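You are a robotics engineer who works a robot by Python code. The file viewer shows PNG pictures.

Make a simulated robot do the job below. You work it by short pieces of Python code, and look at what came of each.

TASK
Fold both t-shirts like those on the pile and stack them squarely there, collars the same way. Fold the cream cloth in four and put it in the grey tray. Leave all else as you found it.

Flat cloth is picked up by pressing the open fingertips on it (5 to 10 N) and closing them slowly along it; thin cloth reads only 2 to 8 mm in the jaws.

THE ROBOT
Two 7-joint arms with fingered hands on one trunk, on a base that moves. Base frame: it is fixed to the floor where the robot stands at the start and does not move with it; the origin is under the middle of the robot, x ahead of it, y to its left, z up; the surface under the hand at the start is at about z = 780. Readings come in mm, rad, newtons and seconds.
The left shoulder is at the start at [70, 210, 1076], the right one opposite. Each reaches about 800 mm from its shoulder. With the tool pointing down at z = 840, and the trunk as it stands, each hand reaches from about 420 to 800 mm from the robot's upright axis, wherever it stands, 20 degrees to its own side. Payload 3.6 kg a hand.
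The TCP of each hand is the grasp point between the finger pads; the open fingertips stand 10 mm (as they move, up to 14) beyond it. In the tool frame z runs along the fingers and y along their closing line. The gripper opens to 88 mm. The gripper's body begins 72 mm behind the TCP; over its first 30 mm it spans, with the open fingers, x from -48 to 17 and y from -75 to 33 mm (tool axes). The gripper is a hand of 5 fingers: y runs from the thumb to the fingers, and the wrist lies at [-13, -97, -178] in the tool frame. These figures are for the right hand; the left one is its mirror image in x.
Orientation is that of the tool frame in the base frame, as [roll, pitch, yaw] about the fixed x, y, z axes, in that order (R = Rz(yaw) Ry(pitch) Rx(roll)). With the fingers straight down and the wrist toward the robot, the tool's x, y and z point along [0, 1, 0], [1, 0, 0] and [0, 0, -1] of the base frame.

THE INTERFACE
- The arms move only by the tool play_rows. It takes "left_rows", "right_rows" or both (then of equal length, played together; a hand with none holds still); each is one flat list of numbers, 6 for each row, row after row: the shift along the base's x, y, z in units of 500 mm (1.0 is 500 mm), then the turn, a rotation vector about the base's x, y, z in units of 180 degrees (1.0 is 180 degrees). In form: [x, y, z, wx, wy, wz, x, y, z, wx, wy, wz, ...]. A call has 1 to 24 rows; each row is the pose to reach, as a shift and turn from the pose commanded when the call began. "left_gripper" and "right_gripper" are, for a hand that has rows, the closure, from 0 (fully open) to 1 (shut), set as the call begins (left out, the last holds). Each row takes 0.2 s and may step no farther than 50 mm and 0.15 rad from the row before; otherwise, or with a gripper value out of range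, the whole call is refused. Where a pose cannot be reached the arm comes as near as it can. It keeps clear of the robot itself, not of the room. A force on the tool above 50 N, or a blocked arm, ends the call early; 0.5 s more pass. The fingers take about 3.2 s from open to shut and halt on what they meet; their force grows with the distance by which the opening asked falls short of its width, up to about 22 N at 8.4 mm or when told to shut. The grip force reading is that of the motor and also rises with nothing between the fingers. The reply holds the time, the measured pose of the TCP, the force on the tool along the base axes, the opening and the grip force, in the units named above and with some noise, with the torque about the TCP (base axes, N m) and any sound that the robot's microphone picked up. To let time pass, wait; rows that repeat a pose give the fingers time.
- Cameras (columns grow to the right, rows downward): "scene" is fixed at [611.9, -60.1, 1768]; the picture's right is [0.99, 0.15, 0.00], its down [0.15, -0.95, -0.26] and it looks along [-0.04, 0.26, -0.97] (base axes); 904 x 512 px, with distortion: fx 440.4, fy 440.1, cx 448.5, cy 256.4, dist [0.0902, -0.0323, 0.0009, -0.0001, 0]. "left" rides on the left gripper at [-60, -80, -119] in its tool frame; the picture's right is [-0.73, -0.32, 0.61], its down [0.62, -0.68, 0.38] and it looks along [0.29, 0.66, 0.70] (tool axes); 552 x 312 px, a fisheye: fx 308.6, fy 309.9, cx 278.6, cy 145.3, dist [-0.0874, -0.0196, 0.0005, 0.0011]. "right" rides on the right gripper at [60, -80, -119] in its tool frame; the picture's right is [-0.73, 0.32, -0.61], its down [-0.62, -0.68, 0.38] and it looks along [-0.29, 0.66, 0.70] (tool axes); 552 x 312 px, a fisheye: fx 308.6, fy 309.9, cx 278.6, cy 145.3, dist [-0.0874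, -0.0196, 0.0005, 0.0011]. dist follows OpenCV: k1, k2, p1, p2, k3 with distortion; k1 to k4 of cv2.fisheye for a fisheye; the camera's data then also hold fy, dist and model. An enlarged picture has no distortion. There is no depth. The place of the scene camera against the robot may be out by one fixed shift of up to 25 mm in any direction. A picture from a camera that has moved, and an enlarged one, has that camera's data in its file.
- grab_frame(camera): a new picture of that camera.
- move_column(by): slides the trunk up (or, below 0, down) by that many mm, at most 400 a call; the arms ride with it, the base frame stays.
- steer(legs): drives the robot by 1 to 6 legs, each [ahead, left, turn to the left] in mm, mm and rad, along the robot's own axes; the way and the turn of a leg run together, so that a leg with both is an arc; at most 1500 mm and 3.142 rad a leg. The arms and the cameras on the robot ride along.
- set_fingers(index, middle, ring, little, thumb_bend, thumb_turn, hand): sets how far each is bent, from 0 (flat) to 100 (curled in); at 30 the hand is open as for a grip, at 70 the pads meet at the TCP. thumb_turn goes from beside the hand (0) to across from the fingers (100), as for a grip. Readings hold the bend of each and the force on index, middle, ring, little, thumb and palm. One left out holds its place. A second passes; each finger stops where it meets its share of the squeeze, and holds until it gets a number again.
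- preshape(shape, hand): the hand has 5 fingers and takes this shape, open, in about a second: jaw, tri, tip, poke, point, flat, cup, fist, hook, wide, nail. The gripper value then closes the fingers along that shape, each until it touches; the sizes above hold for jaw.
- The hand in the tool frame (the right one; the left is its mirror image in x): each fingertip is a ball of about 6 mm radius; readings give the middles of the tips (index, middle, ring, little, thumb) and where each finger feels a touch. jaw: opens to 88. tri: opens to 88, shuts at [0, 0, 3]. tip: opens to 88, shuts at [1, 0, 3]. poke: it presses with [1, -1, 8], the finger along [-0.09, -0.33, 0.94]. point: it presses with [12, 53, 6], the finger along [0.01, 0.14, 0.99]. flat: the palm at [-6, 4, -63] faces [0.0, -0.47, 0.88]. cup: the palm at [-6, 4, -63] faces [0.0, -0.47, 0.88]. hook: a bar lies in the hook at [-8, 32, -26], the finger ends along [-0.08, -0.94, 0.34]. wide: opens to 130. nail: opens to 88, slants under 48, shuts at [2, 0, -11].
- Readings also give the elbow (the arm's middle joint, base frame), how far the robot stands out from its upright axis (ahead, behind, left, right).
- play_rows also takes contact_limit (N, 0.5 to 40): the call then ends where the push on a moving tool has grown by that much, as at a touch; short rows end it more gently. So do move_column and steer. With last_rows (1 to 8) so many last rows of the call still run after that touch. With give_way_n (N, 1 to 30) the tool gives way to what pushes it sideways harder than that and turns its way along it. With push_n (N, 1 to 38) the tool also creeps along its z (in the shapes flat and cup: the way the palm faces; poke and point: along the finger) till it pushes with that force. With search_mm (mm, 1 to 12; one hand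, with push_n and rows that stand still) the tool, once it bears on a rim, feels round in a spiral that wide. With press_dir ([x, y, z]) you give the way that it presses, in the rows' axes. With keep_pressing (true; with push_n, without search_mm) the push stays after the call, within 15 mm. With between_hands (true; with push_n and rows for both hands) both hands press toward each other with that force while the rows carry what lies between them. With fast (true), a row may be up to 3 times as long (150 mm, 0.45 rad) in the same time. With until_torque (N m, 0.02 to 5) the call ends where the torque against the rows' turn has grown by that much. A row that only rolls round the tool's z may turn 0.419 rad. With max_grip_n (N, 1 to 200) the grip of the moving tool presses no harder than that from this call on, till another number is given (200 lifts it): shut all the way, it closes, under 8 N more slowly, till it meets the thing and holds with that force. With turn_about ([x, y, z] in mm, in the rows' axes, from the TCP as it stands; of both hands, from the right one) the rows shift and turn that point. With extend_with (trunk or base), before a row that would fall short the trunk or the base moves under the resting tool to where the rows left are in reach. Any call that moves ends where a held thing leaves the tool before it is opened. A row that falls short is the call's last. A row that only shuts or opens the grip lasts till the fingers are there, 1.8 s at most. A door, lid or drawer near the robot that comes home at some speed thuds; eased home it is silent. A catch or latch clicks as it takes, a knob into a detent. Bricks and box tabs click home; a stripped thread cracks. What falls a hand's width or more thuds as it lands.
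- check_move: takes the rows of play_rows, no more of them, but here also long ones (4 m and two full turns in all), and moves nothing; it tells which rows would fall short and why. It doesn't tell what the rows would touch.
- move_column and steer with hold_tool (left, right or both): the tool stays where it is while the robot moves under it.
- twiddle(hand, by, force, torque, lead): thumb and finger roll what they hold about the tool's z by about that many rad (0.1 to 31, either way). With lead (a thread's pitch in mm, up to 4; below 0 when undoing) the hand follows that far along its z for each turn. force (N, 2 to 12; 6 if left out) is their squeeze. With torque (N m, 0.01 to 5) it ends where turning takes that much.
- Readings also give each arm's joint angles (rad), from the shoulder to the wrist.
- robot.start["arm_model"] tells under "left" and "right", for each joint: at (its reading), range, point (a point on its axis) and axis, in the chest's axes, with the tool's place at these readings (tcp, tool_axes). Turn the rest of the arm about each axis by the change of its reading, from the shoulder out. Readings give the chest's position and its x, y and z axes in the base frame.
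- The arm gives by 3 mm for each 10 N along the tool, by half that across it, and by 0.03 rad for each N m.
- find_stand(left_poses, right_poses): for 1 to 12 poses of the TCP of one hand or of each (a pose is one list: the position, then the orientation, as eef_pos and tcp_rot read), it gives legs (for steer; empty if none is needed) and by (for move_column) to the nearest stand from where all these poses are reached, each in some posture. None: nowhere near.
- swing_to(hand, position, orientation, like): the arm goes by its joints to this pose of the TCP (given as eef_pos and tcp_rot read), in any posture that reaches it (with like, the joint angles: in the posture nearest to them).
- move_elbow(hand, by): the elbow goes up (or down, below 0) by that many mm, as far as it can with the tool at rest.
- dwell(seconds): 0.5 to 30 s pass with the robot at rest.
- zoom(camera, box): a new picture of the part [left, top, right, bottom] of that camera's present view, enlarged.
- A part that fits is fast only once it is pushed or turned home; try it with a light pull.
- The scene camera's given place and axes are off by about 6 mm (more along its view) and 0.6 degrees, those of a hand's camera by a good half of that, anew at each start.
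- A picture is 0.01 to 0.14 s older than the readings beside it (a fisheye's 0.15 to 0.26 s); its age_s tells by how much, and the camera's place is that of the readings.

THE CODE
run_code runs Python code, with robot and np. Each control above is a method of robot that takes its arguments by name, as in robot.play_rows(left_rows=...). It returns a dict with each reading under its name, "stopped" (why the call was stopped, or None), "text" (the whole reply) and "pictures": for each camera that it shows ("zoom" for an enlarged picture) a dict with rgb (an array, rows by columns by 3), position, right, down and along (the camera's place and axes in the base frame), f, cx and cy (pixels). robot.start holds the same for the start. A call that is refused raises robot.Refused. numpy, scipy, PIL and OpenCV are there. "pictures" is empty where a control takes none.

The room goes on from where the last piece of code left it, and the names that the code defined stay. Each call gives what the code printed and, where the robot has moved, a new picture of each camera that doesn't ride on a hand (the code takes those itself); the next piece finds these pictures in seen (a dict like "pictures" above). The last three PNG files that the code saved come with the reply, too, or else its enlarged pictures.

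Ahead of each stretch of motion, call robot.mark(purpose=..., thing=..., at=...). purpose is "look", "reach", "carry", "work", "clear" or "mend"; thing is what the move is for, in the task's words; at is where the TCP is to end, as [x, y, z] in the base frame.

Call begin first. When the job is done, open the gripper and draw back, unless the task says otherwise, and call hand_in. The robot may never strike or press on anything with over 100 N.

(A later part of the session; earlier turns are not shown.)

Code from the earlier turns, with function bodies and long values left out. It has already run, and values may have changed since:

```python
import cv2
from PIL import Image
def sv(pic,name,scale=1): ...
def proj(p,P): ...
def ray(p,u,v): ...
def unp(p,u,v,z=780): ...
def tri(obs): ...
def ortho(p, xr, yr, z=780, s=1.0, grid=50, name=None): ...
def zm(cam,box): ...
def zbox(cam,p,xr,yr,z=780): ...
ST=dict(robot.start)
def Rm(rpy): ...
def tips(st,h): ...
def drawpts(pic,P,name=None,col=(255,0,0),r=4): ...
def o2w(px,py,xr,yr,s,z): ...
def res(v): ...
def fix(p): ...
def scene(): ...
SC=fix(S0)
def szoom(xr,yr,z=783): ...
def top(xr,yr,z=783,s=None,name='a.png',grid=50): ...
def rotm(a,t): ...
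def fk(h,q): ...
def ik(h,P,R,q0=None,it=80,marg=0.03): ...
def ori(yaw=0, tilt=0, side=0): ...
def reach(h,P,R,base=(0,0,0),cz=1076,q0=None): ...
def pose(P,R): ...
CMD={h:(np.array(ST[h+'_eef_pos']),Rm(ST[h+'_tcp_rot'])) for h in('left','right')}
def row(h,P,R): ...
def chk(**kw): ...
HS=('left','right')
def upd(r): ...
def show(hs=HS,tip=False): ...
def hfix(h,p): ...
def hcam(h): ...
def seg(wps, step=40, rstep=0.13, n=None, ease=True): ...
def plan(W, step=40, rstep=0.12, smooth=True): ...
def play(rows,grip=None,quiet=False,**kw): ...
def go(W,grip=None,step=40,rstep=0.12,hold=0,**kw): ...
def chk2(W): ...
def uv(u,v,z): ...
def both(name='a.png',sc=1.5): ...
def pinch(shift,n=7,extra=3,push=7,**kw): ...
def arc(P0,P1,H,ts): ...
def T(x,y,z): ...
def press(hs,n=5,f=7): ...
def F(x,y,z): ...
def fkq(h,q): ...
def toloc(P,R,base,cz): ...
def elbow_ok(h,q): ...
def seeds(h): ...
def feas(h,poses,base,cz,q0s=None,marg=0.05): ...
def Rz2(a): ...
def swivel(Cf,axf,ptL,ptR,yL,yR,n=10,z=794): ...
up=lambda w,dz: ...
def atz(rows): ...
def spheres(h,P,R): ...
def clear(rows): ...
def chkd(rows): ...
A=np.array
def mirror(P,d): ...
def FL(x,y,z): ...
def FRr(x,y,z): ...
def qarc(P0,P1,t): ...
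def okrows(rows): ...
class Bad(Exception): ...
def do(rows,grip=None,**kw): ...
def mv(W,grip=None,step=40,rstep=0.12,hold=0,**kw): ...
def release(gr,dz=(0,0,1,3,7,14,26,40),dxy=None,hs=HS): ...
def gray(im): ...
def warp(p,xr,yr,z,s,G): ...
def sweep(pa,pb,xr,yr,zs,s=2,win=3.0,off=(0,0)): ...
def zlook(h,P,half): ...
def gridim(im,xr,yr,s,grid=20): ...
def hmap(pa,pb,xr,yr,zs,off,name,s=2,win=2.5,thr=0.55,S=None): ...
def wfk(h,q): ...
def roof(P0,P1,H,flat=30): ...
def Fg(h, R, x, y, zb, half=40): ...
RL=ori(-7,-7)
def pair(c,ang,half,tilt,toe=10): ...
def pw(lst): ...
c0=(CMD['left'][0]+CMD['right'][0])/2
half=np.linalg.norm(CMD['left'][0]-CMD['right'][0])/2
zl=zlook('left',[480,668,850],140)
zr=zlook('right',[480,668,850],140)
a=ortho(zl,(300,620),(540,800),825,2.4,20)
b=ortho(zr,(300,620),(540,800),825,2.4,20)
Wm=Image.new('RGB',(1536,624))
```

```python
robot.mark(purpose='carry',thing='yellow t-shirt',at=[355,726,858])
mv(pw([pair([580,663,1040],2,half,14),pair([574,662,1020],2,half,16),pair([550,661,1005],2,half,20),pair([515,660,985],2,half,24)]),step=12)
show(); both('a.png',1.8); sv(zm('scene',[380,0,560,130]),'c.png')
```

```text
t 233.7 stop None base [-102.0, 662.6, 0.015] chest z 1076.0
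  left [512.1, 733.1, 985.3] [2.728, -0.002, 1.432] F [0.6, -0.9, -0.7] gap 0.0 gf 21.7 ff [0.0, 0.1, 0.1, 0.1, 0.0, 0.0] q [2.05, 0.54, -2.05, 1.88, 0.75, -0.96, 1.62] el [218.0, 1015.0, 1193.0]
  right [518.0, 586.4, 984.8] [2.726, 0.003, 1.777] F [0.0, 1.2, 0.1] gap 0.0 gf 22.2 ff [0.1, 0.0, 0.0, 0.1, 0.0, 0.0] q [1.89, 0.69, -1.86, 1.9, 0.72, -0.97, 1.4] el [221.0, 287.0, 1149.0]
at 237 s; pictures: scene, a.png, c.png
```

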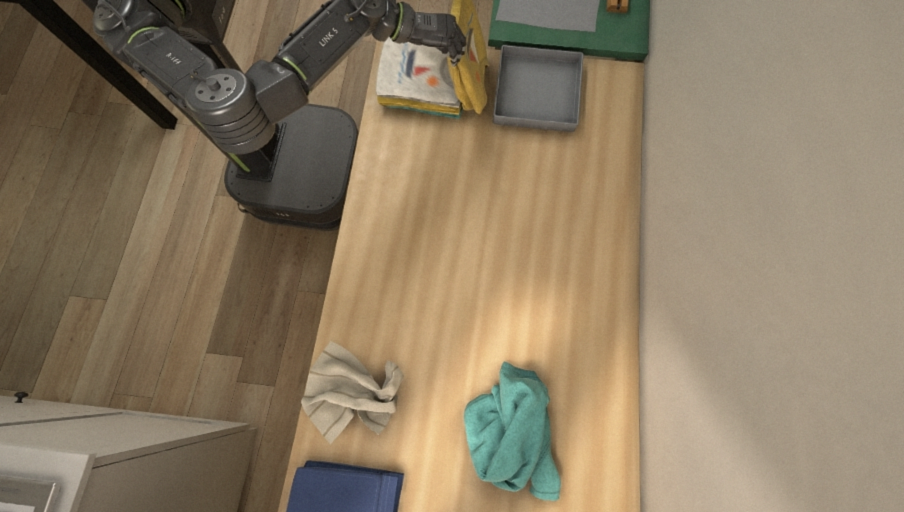

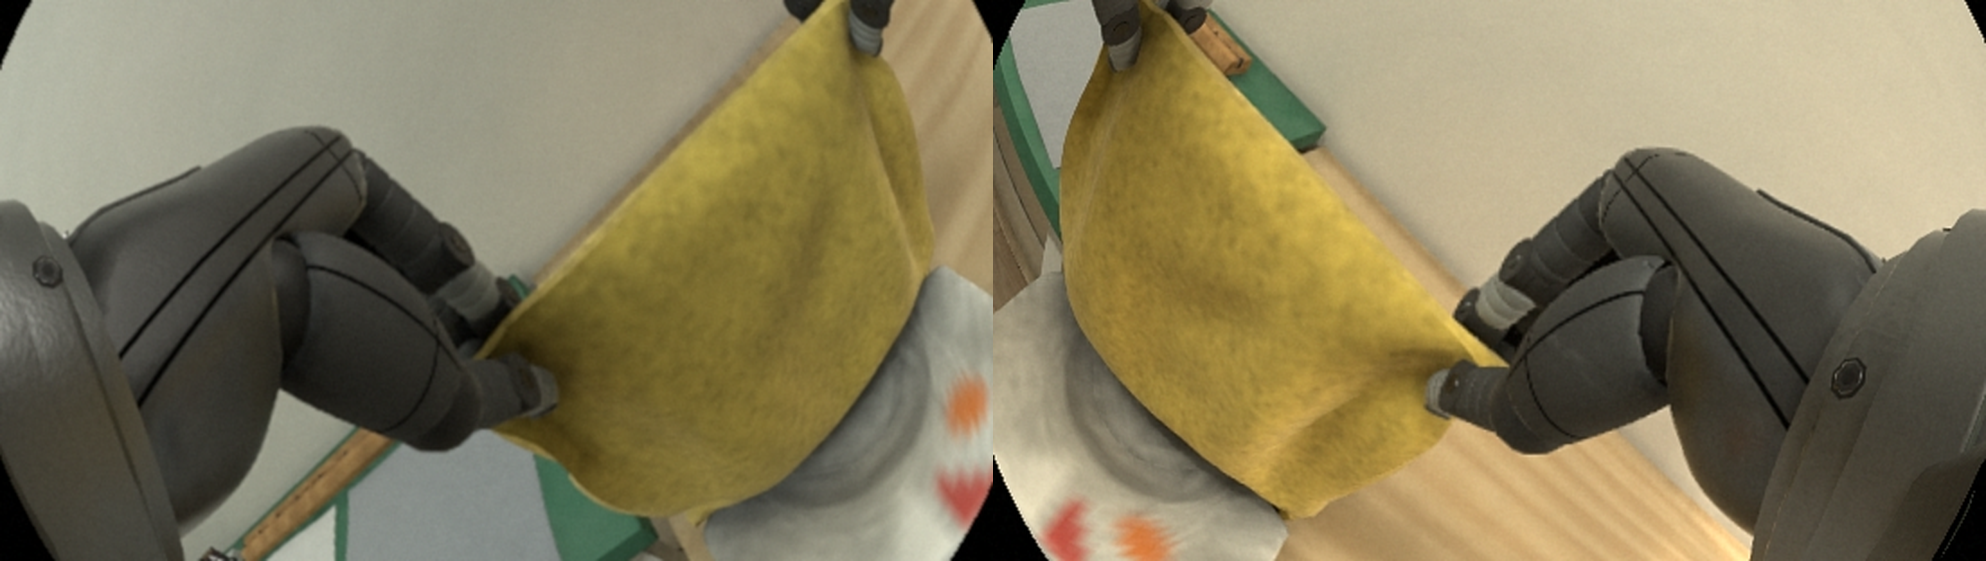

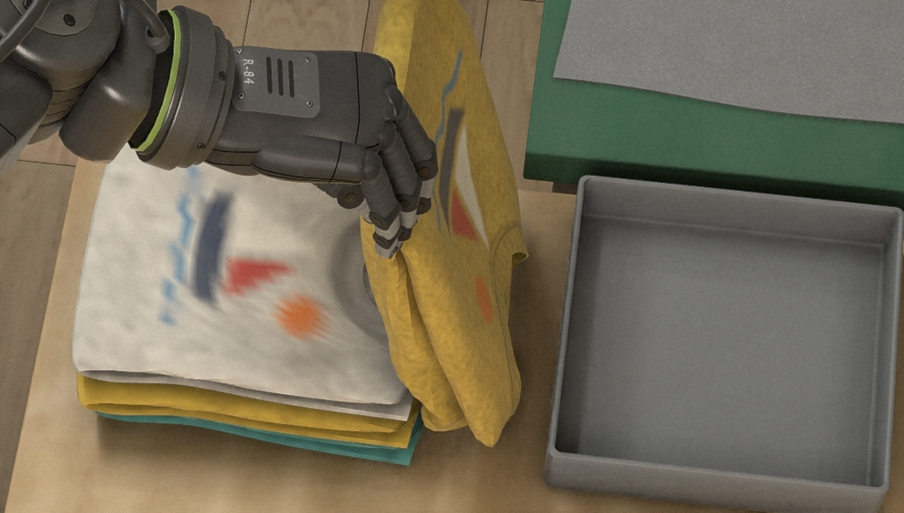

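```python
mv(pw([pair([465,658,975],2,half,27),pair([412,656,930],2,half,31),pair([380,654,890],2,half,34)]),step=16)
show(); both('a.png',1.8); top((280,640),(520,800),z=850,name='b.png',grid=20); sv(zm('scene',[370,0,550,130]),'c.png')
```

```text
t 241.8 stop None base [-102.0, 662.6, 0.015] chest z 1077.4
  left [379.0, 727.4, 891.1] [2.553, 0.006, 1.425] F [-0.4, -1.5, -0.7] gap 0.0 gf 21.7 ff [0.1, 0.0, 0.0, 0.0, 0.0, 0.0] q [2.18, 0.19, -2.56, 2.4, 0.23, -1.41, 2.58] el [232.0, 921.0, 1233.0]
  right [381.6, 580.7, 890.5] [2.546, 0.001, 1.781] F [0.4, 1.3, 0.3] gap 0.0 gf 22.0 ff [0.0, 0.0, 0.0, 0.0, 0.1, 0.0] q [1.62, 0.82, -2.02, 2.44, -0.02, -1.38, 1.81] el [206.0, 253.0, 1076.0]
ortho b.png (280, 640) (520, 800) s 3.056
at 242 s; pictures: scene, a.png, b.png, c.png
```

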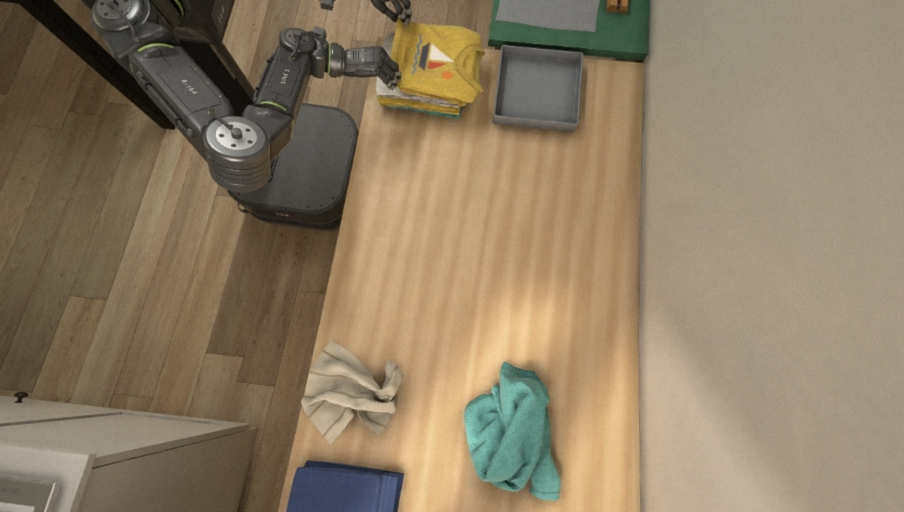

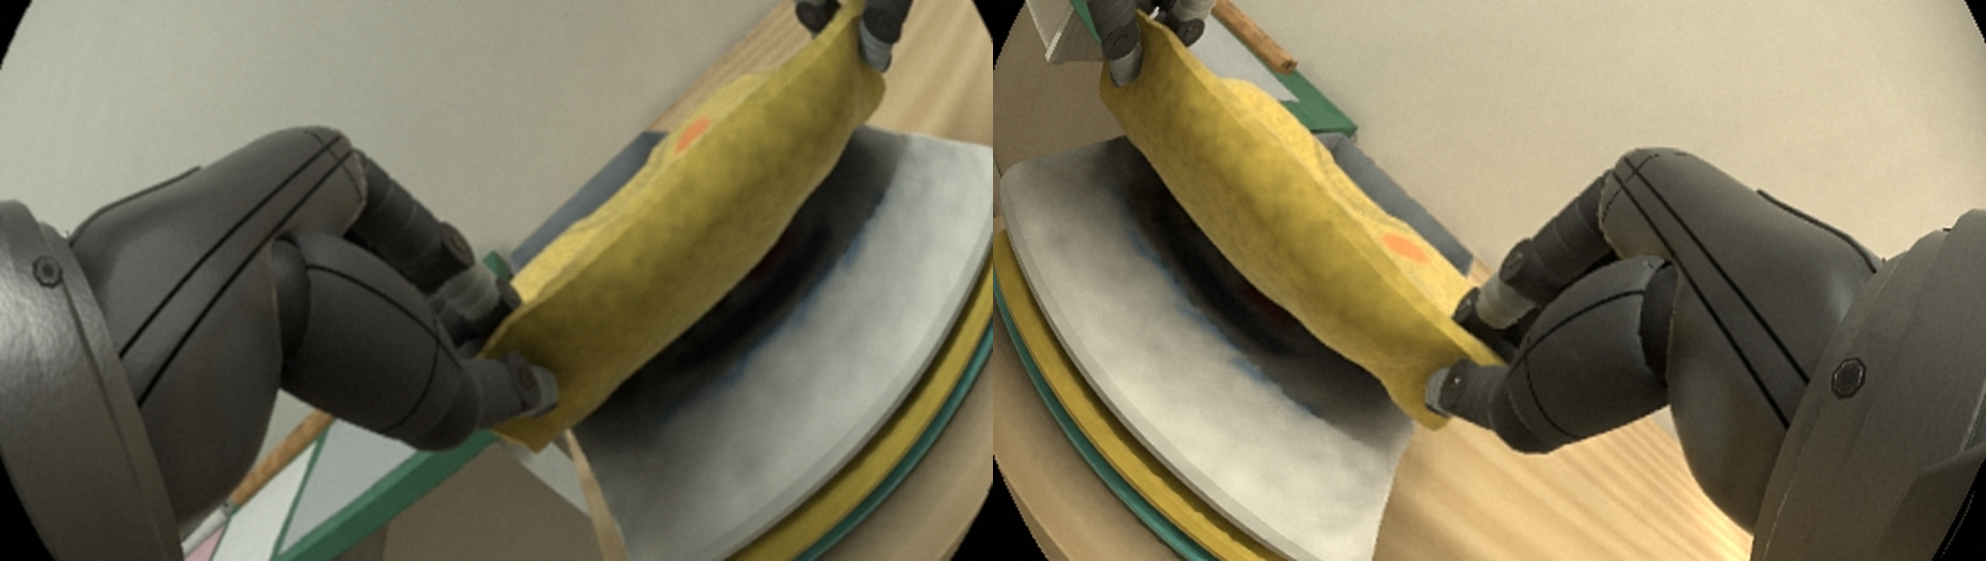

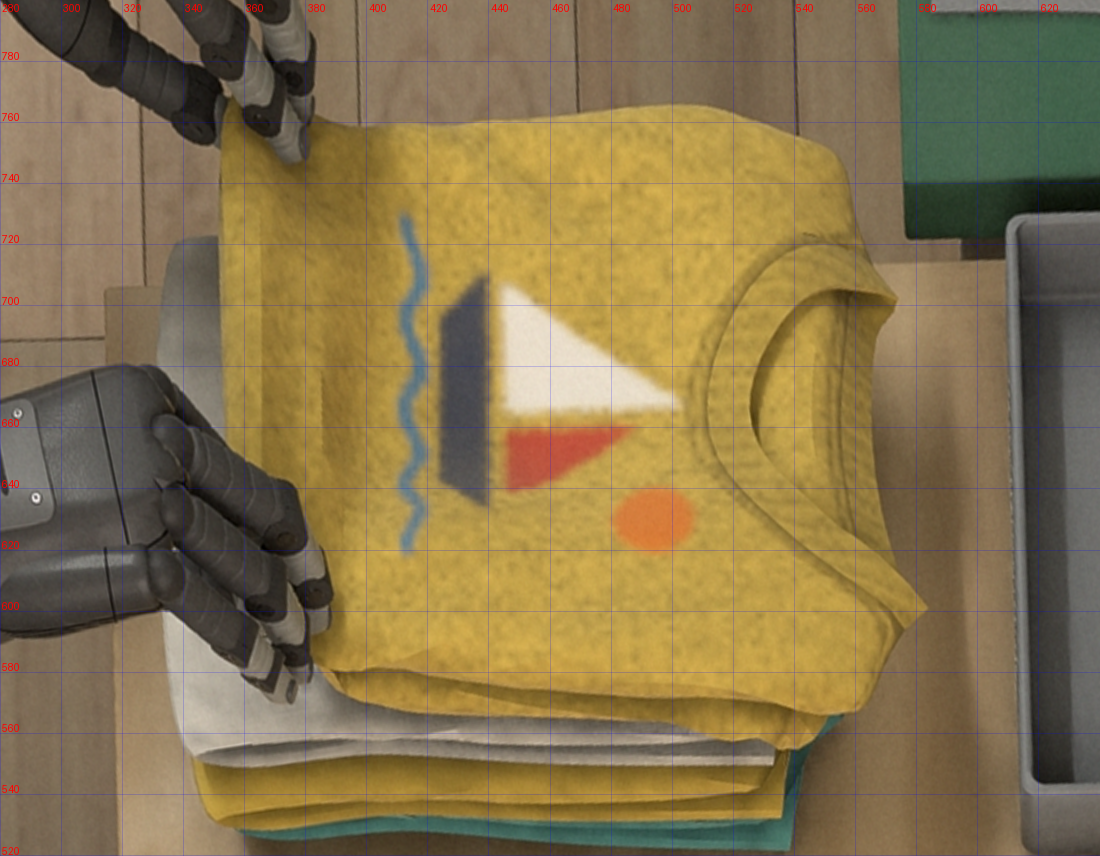

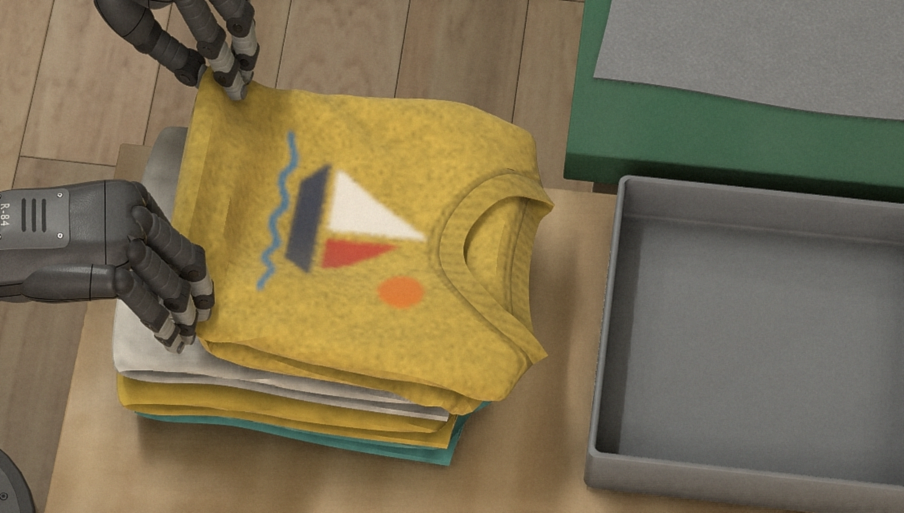

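```python
print(half)
show()
print(ST.keys())
```

```text
73.49739791312342
t 241.8 stop None base [-102.0, 662.6, 0.015] chest z 1077.4
  left [379.0, 727.4, 891.1] [2.553, 0.006, 1.425] F [-0.4, -1.5, -0.7] gap 0.0 gf 21.7 ff [0.1, 0.0, 0.0, 0.0, 0.0, 0.0] q [2.18, 0.19, -2.56, 2.4, 0.23, -1.41, 2.58] el [232.0, 921.0, 1233.0]
  right [381.6, 580.7, 890.5] [2.546, 0.001, 1.781] F [0.4, 1.3, 0.3] gap 0.0 gf 22.0 ff [0.0, 0.0, 0.0, 0.0, 0.1, 0.0] q [1.62, 0.82, -2.02, 2.44, -0.02, -1.38, 1.81] el [206.0, 253.0, 1076.0]
dict_keys(['stopped', 'text', 't', 'left_eef_pos', 'left_tcp_rot', 'left_ft_force', 'left_ft_torque', 'left_finger_gap', 'left_finger_force', 'left_shape', 'left_bend', 'left_finger forces', 'left_fingertips', 'left_joint angles', 'left_elbow', 'right_eef_pos', 'right_tcp_rot', 'right_ft_force', 'right_ft_torque', 'right_finger_gap', 'right_finger_force', 'right_shape', 'right_bend', 'right_finger forces', 'right_fingertips', 'right_joint angles', 'right_elbow', 'trunk travel left (down, up)', 'robot x, y, heading', 'stands out', 'chest position', 'chest axes', 'pictures', 'arm_model', 'taken', 'right hand out of reach, approached as far as the arm can', "left joints allow a turn about the tool's z of", "right joints allow a turn about the tool's z of", 'left_mean force', 'right_mean force', 'stopped in row 3 (right hand)', 'left_still pressing with', 'right_still pressing with', 'right_touch'])
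at 242 s; pictures: none, as the robot has not moved
```

```python
p=top((280,680),(500,800),z=850,name='a.png')
both('b.png',1.5)
```

```text
ortho a.png (280, 680) (500, 800) s 2.75
at 242 s; pictures: a.png, b.png
```

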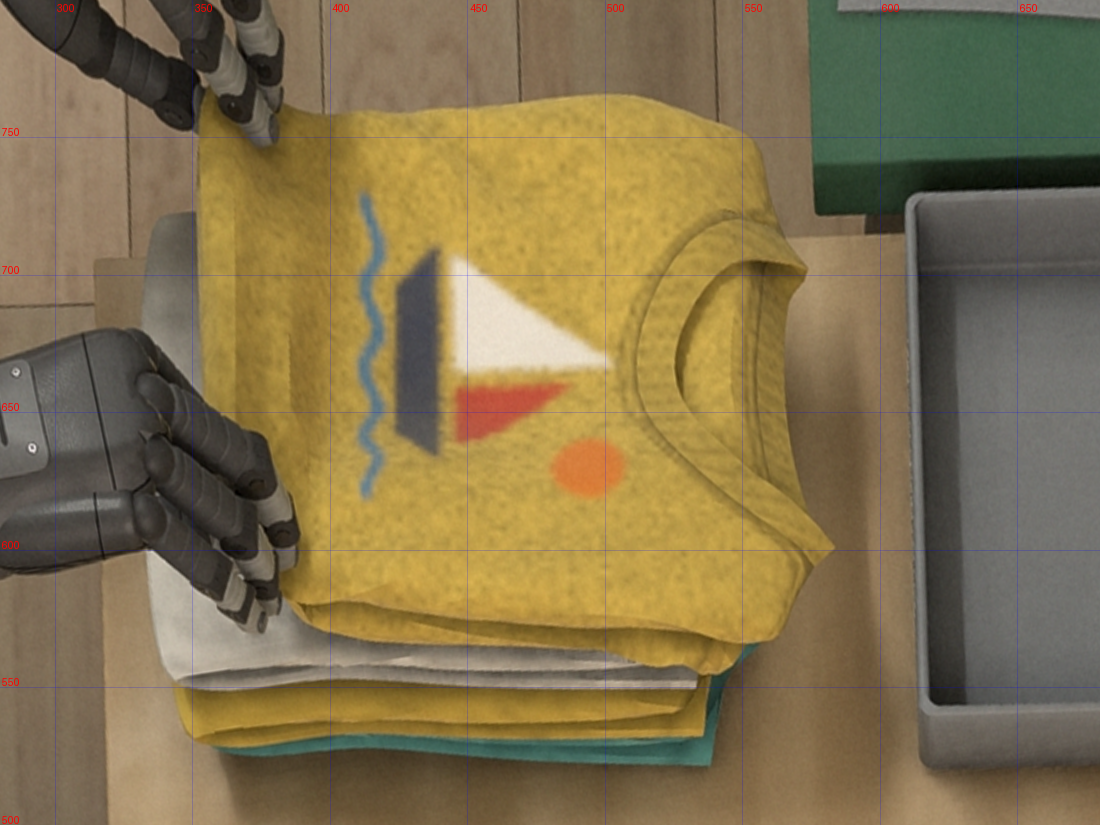

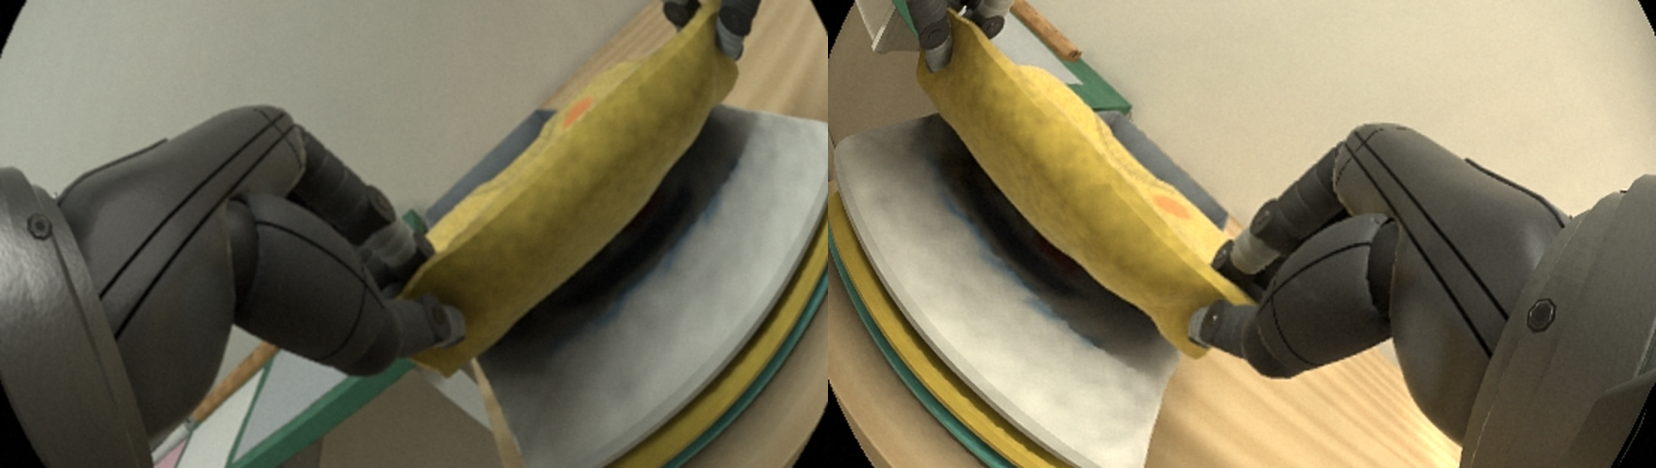

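```python
robot.mark(purpose='carry',thing='yellow t-shirt',at=[350,726,860])
r=upd(robot.steer(legs=[[-26,-1,0]])); show()
p=top((280,680),(500,800),z=850,name='a.png')
both('b.png',1.5)
```

```text
t 244.0 stop None base [-121.8, 661.7, 0.014] chest z 1077.4
  left [353.7, 725.6, 890.9] [2.552, 0.003, 1.426] F [0.6, -1.1, -0.9] gap 0.0 gf 21.8 ff [0.0, 0.0, 0.0, 0.0, 0.0, 0.0] q [2.18, 0.18, -2.56, 2.4, 0.24, -1.42, 2.58] el [206.0, 919.0, 1233.0]
  right [356.5, 578.9, 890.3] [2.548, 0.0, 1.782] F [1.2, 1.2, 0.5] gap 0.0 gf 22.3 ff [0.1, 0.0, 0.0, 0.0, 0.0, 0.1] q [1.62, 0.82, -2.02, 2.44, -0.02, -1.38, 1.81] el [180.0, 251.0, 1076.0]
ortho a.png (280, 680) (500, 800) s 2.75
at 247 s; pictures: scene, a.png, b.png
```

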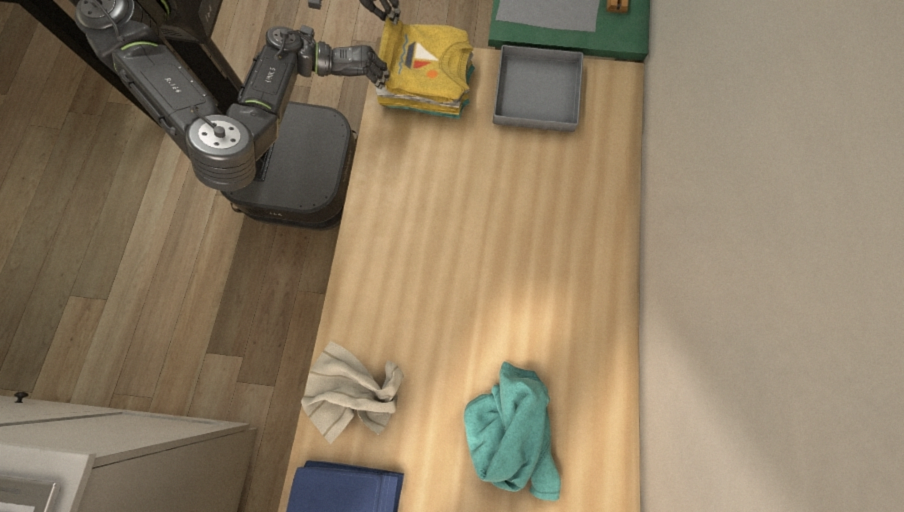

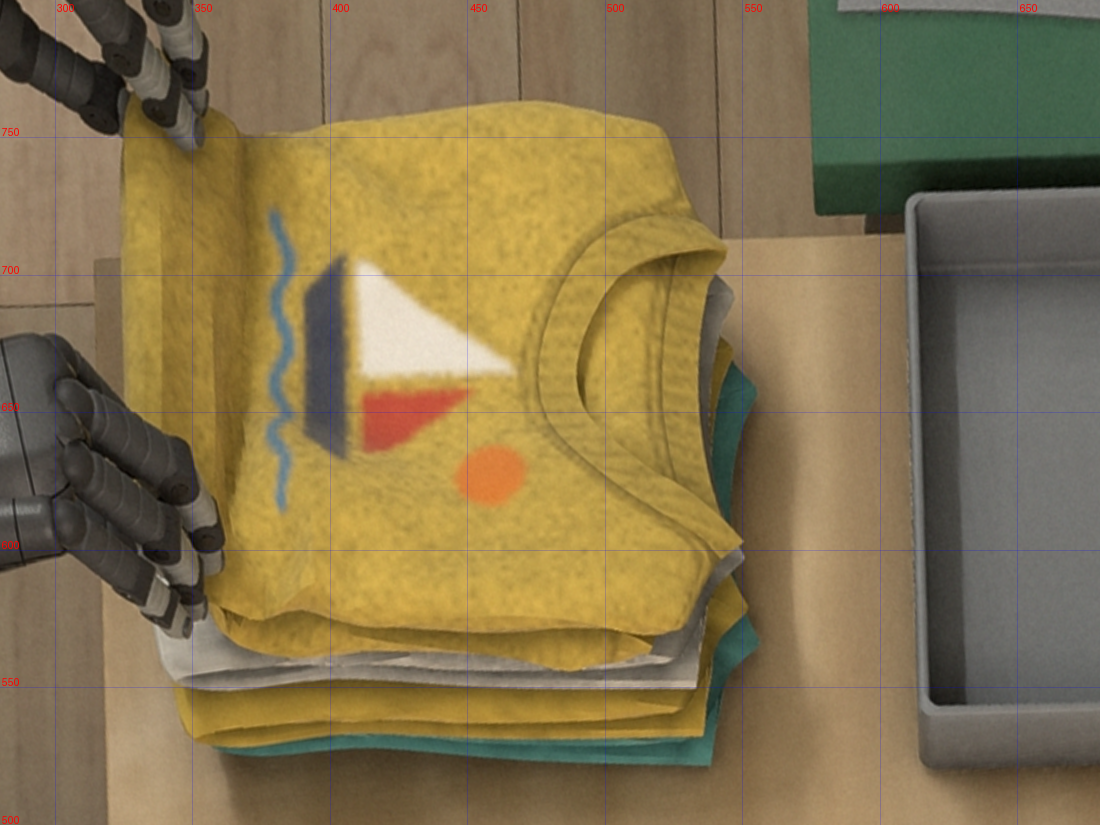

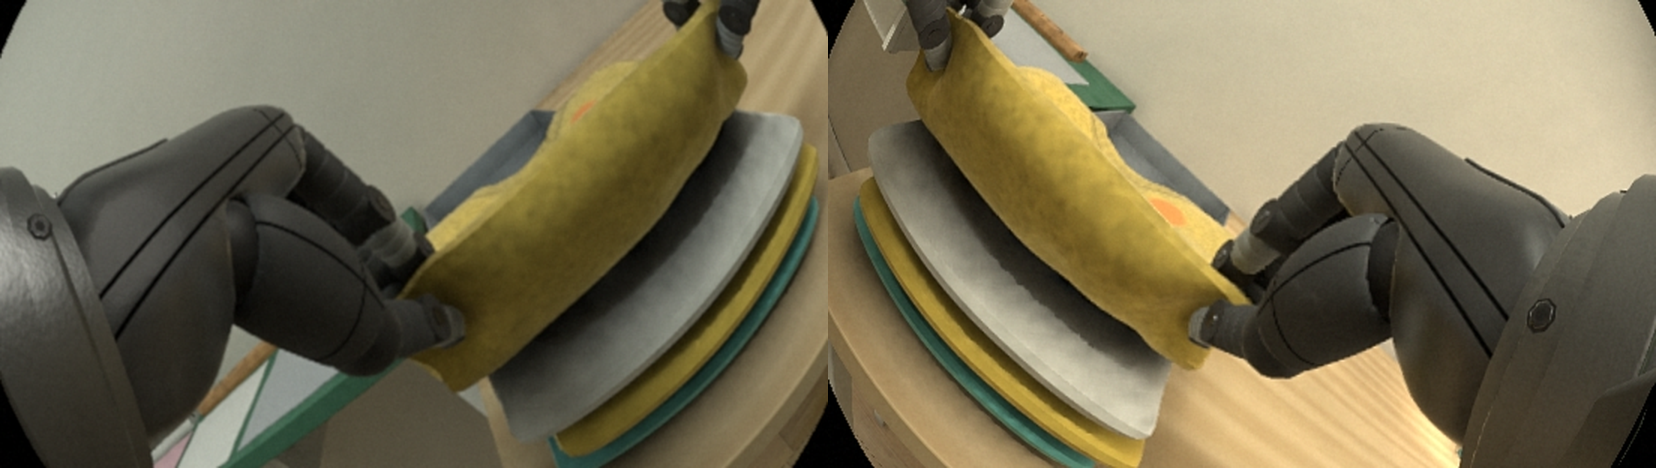

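```python
W=pw([pair([352,651.5,874],2,half,32),pair([349,651,856],2,half,30)])
r=mv(W,step=12); show(tip=True)
p=top((280,680),(500,800),z=850,name='a.png')
both('b.png',1.5)
```

```text
t 252.1 stop None base [-121.8, 661.7, 0.014] chest z 1077.8
  left [345.5, 724.2, 859.9] [2.613, 0.003, 1.426] F [2.8, -1.6, 8.3] gap 0.0 gf 22.0 ff [0.0, 0.0, 0.0, 0.1, 0.1, 0.0] q [2.1, 0.18, -2.56, 2.37, 0.23, -1.41, 2.57] el [219.0, 917.0, 1210.0]
    tips [[351.0, 718.3, 859.1], [352.3, 733.5, 856.6], [348.5, 747.3, 858.5], [345.8, 760.2, 868.4], [336.9, 725.7, 852.1]]
  right [349.7, 577.9, 858.9] [2.613, 0.003, 1.782] F [0.7, 1.6, 6.2] gap 0.0 gf 21.7 ff [0.0, 0.1, 0.0, 0.0, 0.7, 0.0] q [1.56, 0.81, -2.03, 2.4, -0.02, -1.36, 1.81] el [182.0, 254.0, 1061.0]
    tips [[356.3, 584.7, 856.8], [359.7, 571.2, 856.6], [354.1, 555.3, 857.4], [352.8, 541.6, 867.1], [343.5, 578.0, 852.7]]
ortho a.png (280, 680) (500, 800) s 2.75
at 253 s; pictures: scene, a.png, b.png
```

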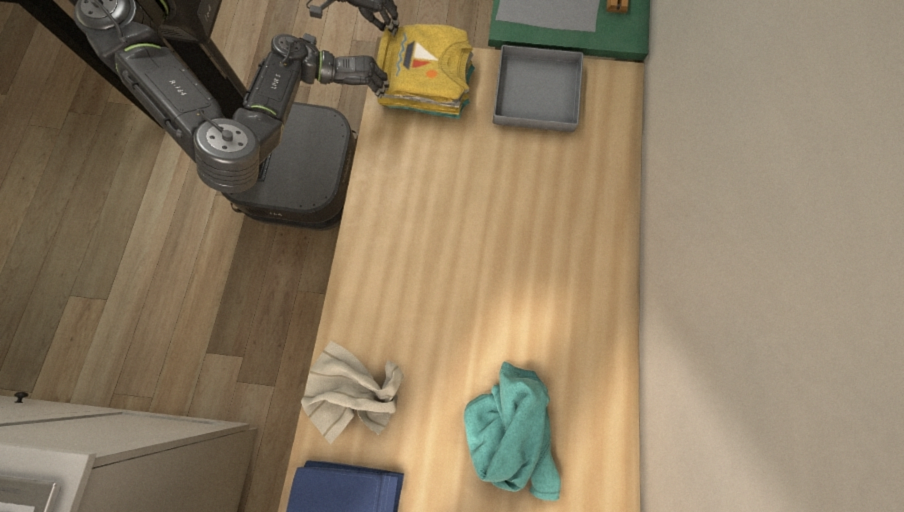

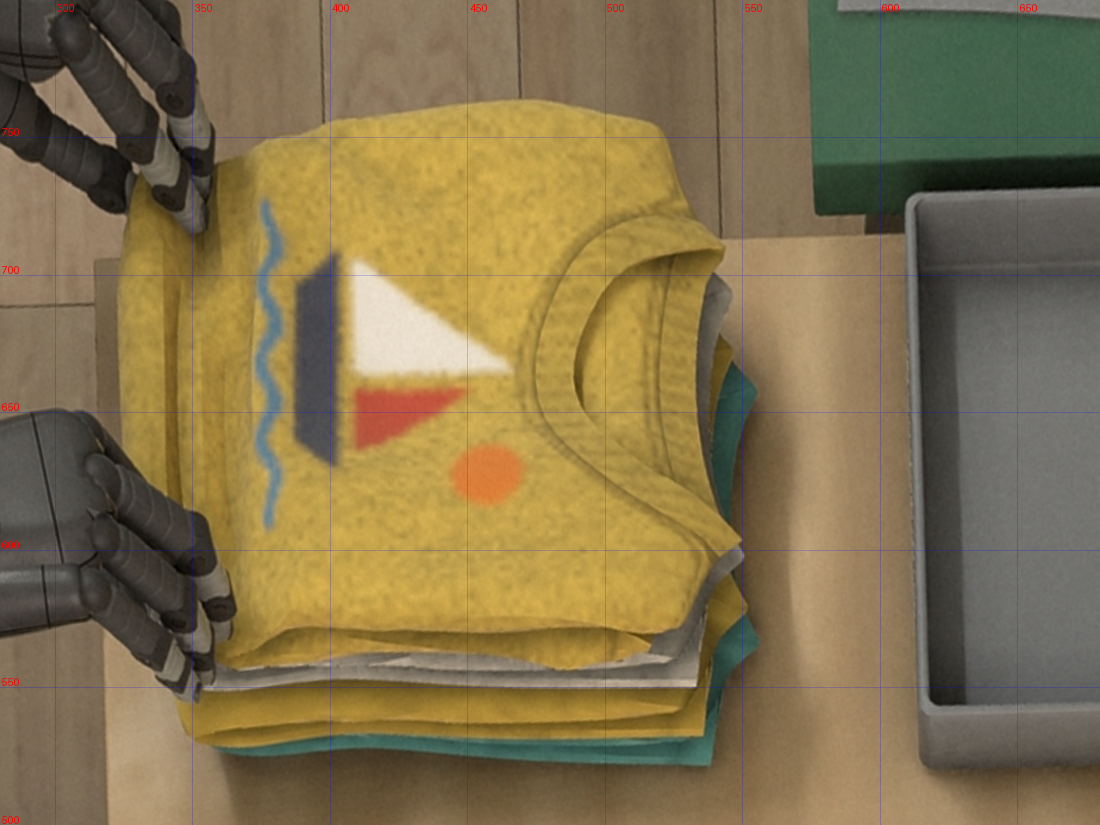

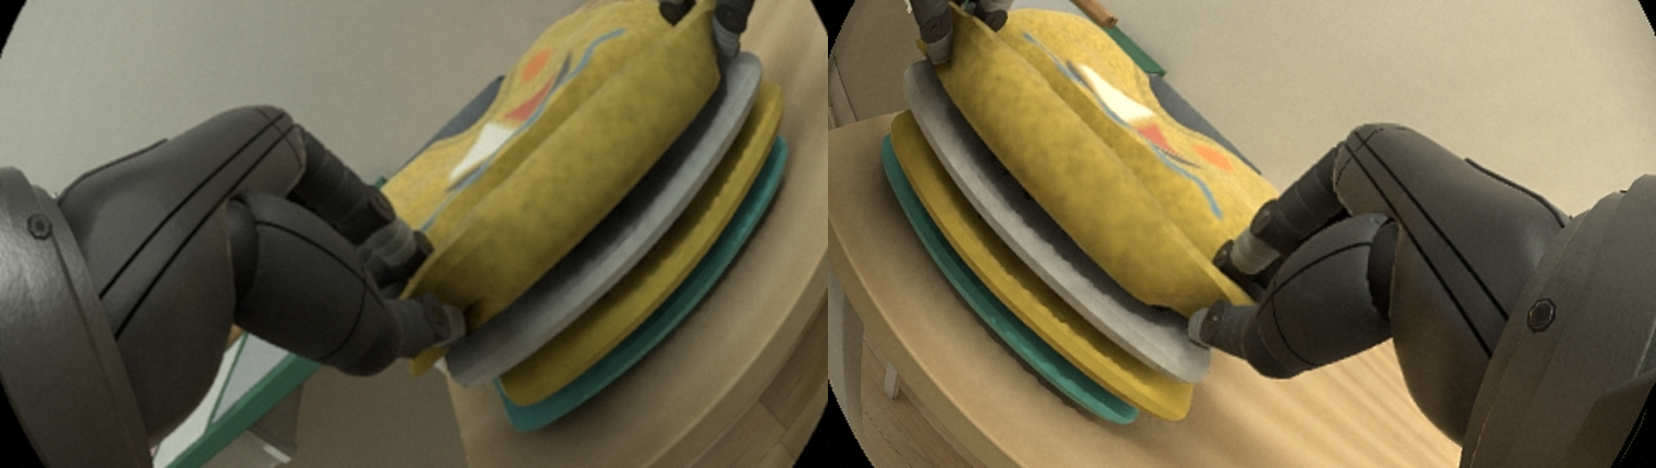

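```python
robot.mark(purpose='clear',thing='yellow t-shirt',at=[310,730,925])
seq=[(347,862,30),(345,864,30),(342,865,29),(337,866,28),(330,868,26),(322,871,23),(314,877,20),(308,888,16),(305,905,12),(305,925,8)]
rows=pw([pair([x,651,z],2,half+(0 if z<880 else (z-880)*0.2),t) for x,z,t in seq])
chkd(rows)
r=do(rows,grip={'left':0.6,'right':0.6}); show()
p=top((280,680),(500,800),z=850,name='a.png')
both('b.png',1.5)
```

```text
every row is in reach
rows 10 clear (np.float64(33.1), 6)
t 255.3 stop None base [-121.8, 661.7, 0.014] chest z 1077.9
  left [303.2, 733.8, 921.7] [3.004, -0.003, 1.439] F [0.0, -0.5, 0.2] gap 36.1 gf 0.0 ff [0.0, 0.0, 0.0, 0.0, 0.0, 0.0] q [2.36, 0.44, -2.31, 2.42, 0.92, -1.02, 2.05] el [158.0, 990.0, 1267.0]
  right [309.9, 567.8, 922.2] [3.007, -0.002, 1.781] F [-0.8, 0.0, 0.9] gap 35.2 gf 0.0 ff [0.0, 0.0, 0.0, 0.1, 0.0, 0.0] q [2.01, 0.82, -1.99, 2.46, 0.87, -1.22, 1.62] el [162.0, 250.0, 1164.0]
ortho a.png (280, 680) (500, 800) s 2.75
at 255 s; pictures: scene, a.png, b.png
```

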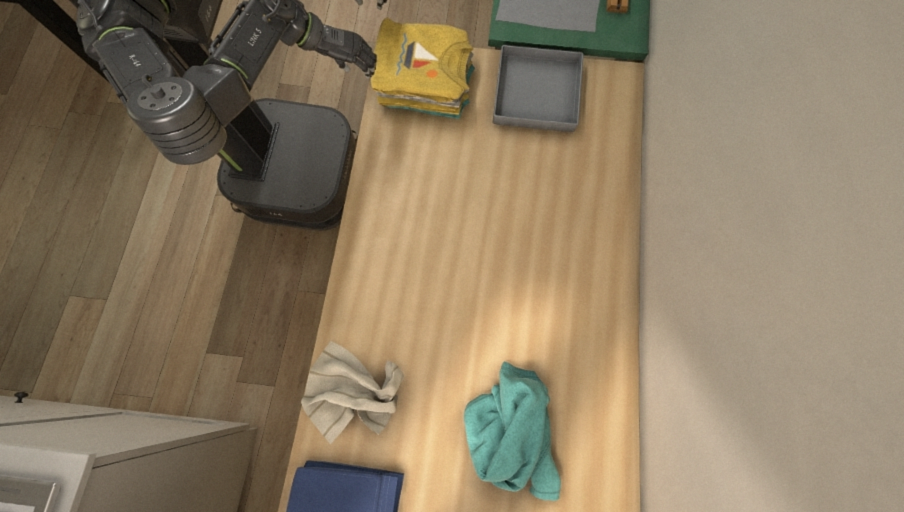

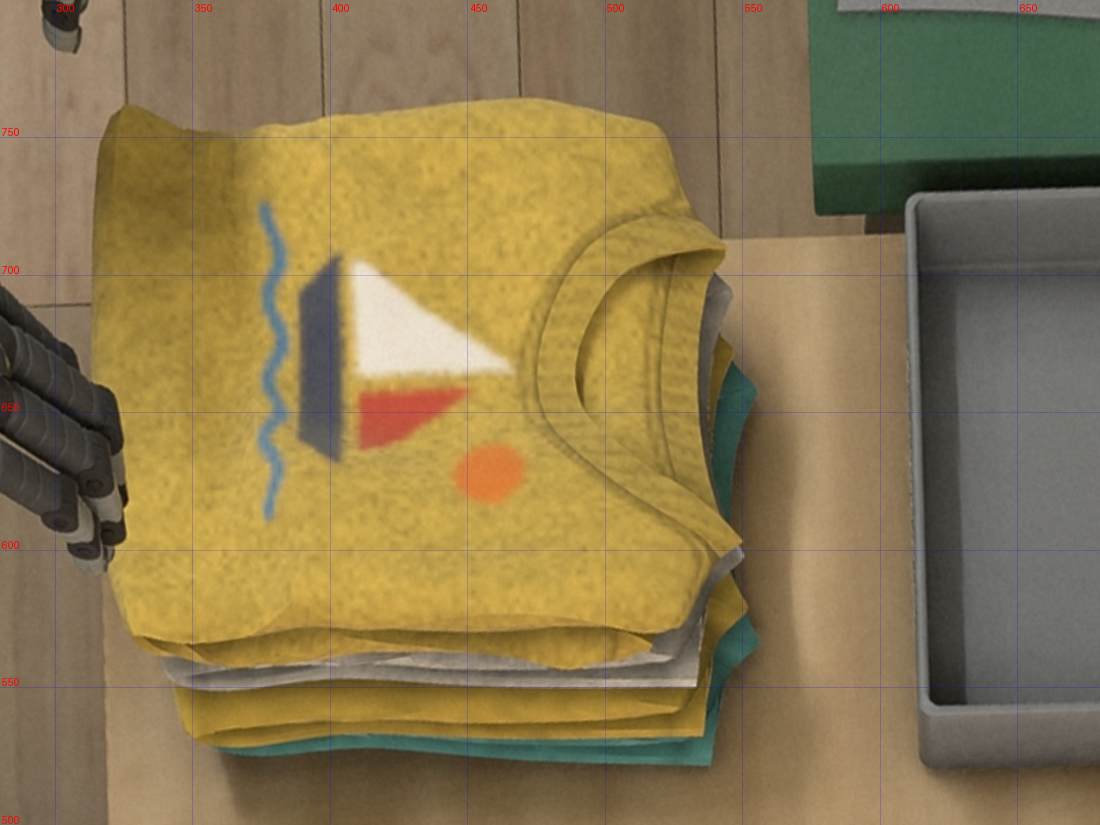

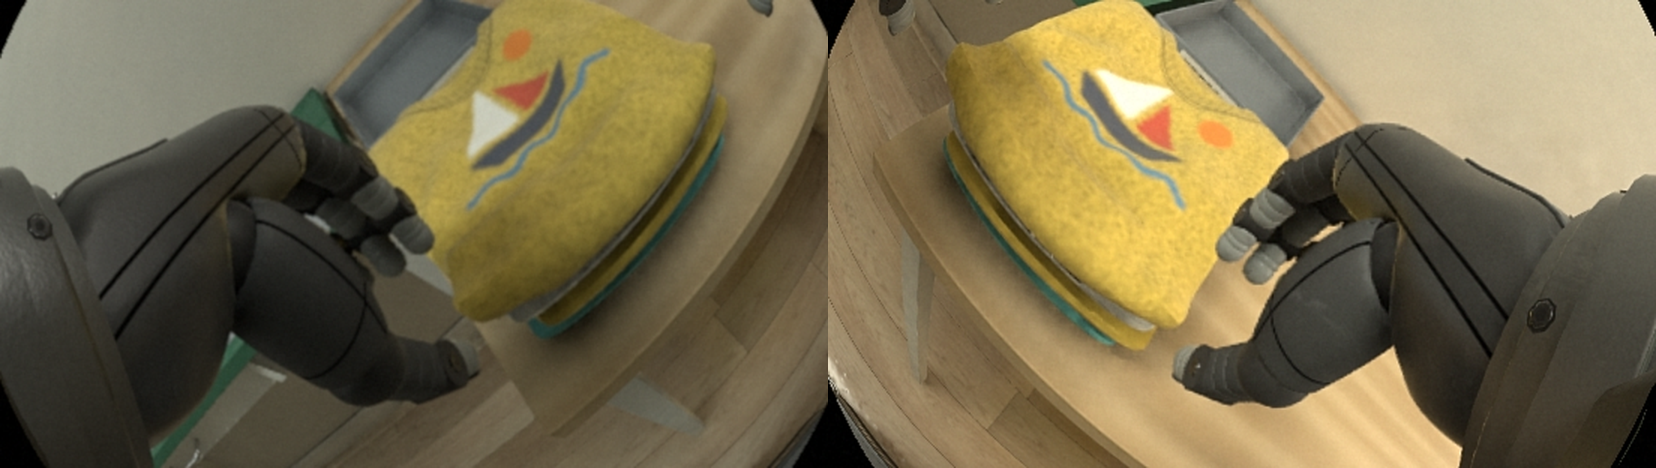

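```python
L=zlook('left',[420,660,855],150); Rr=zlook('right',[420,660,855],150)
H=hmap(Rr,L,(300,570),(540,780),np.arange(830,900,1.5),(0.7,-3.5),'a.png')
p=top((600,900),(-280,40),z=800,name='b.png')
p=top((280,560),(-240,40),z=790,name='c.png')
```

```text
ortho b.png (600, 900) (-280, 40) s 3.125
ortho c.png (280, 560) (-240, 40) s 3.571
at 255 s; pictures: a.png, b.png, c.png
```

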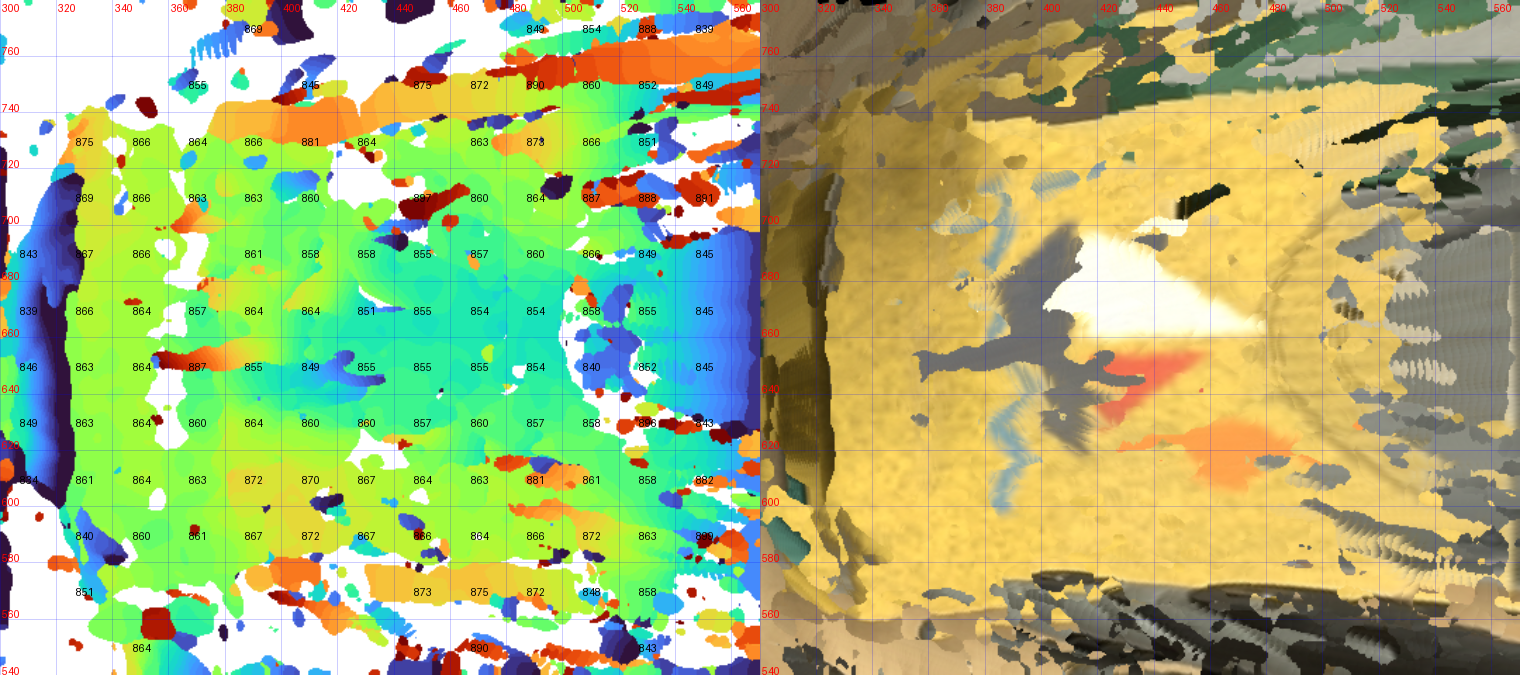

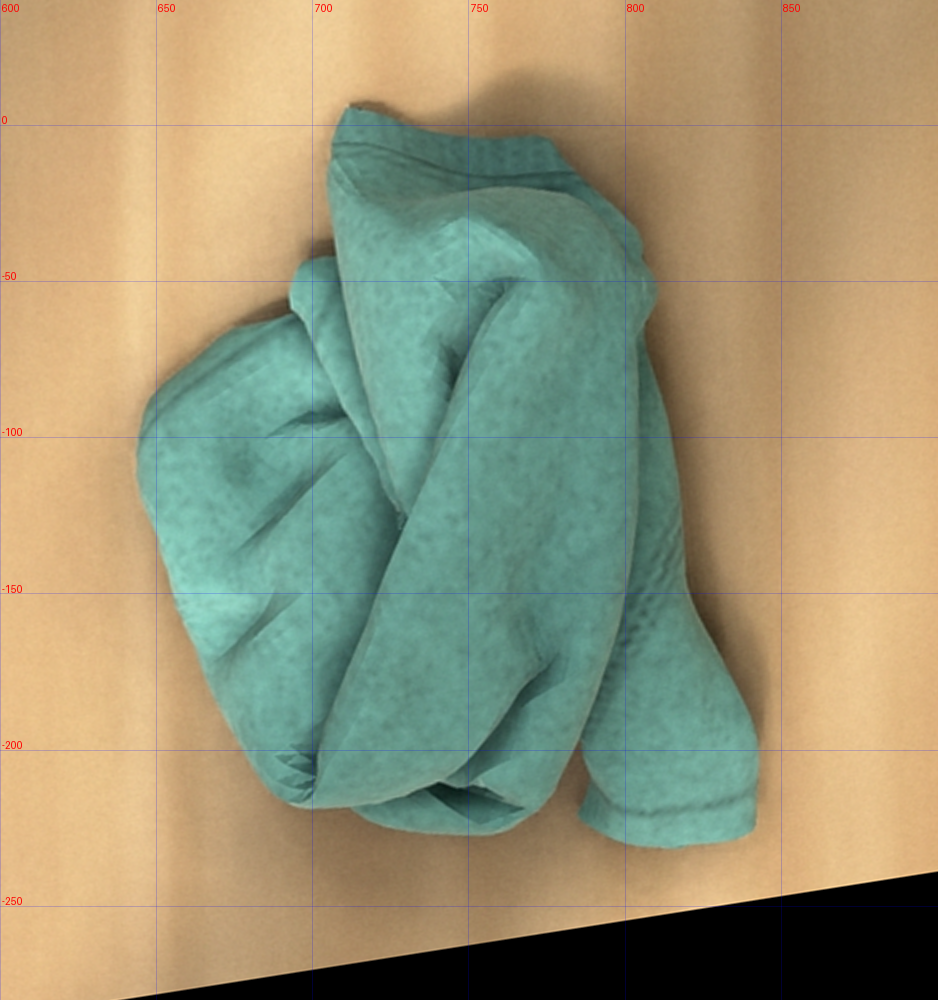

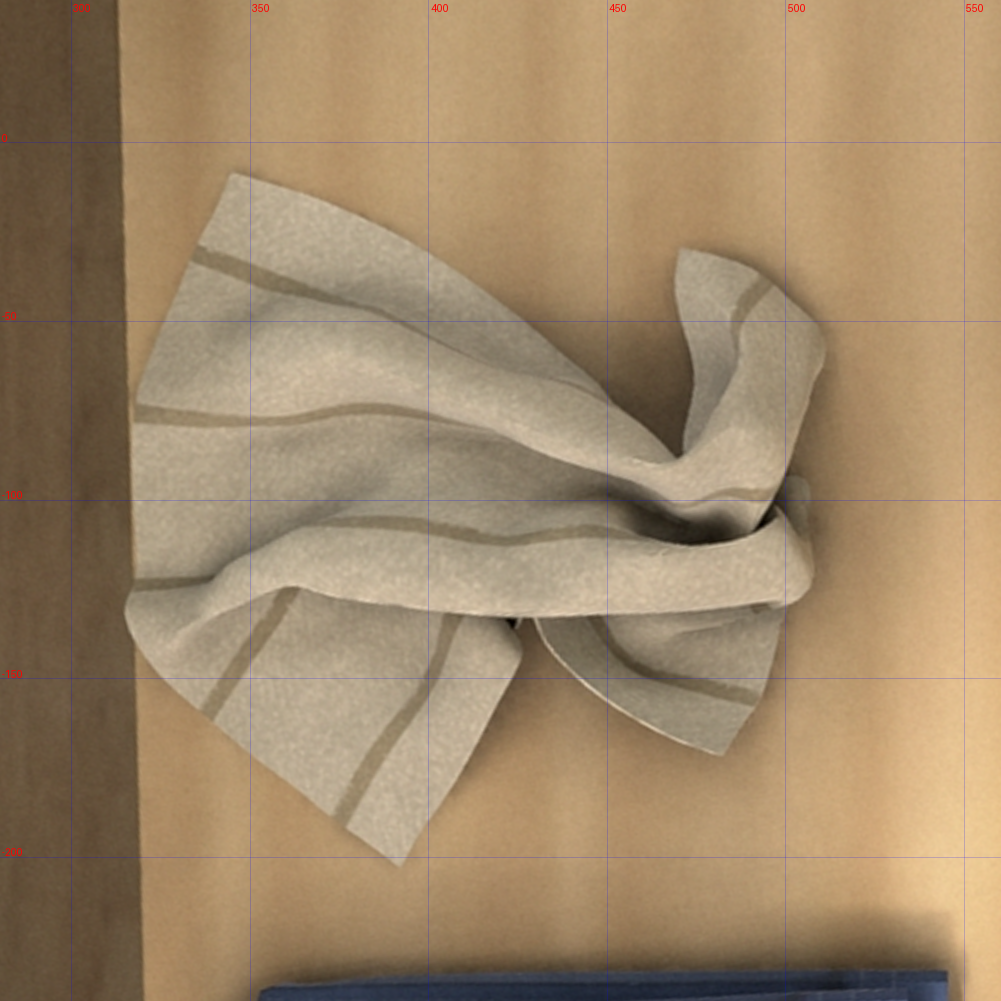

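```python
def enh(name,lo=0.5,hi=99.5):
    im=A(Image.open(name).convert('RGB')); lab=cv2.cvtColor(im,cv2.COLOR_RGB2LAB); lab[...,0]=cv2.createCLAHE(3.0,(4,4)).apply(lab[...,0]); Image.fromarray(cv2.cvtColor(lab,cv2.COLOR_LAB2RGB)).save(name)
p=top((670,840),(-110,30),z=810,name='a.png'); enh('a.png')
p=top((630,860),(-250,-60),z=800,name='b.png'); enh('b.png')
print(SC['position'])
```

```text
ortho a.png (670, 840) (-110, 30) s 6.471
ortho b.png (630, 860) (-250, -60) s 4.783
[ 603.71   -44.969 1742.1  ]
at 255 s; pictures: a.png, b.png
```

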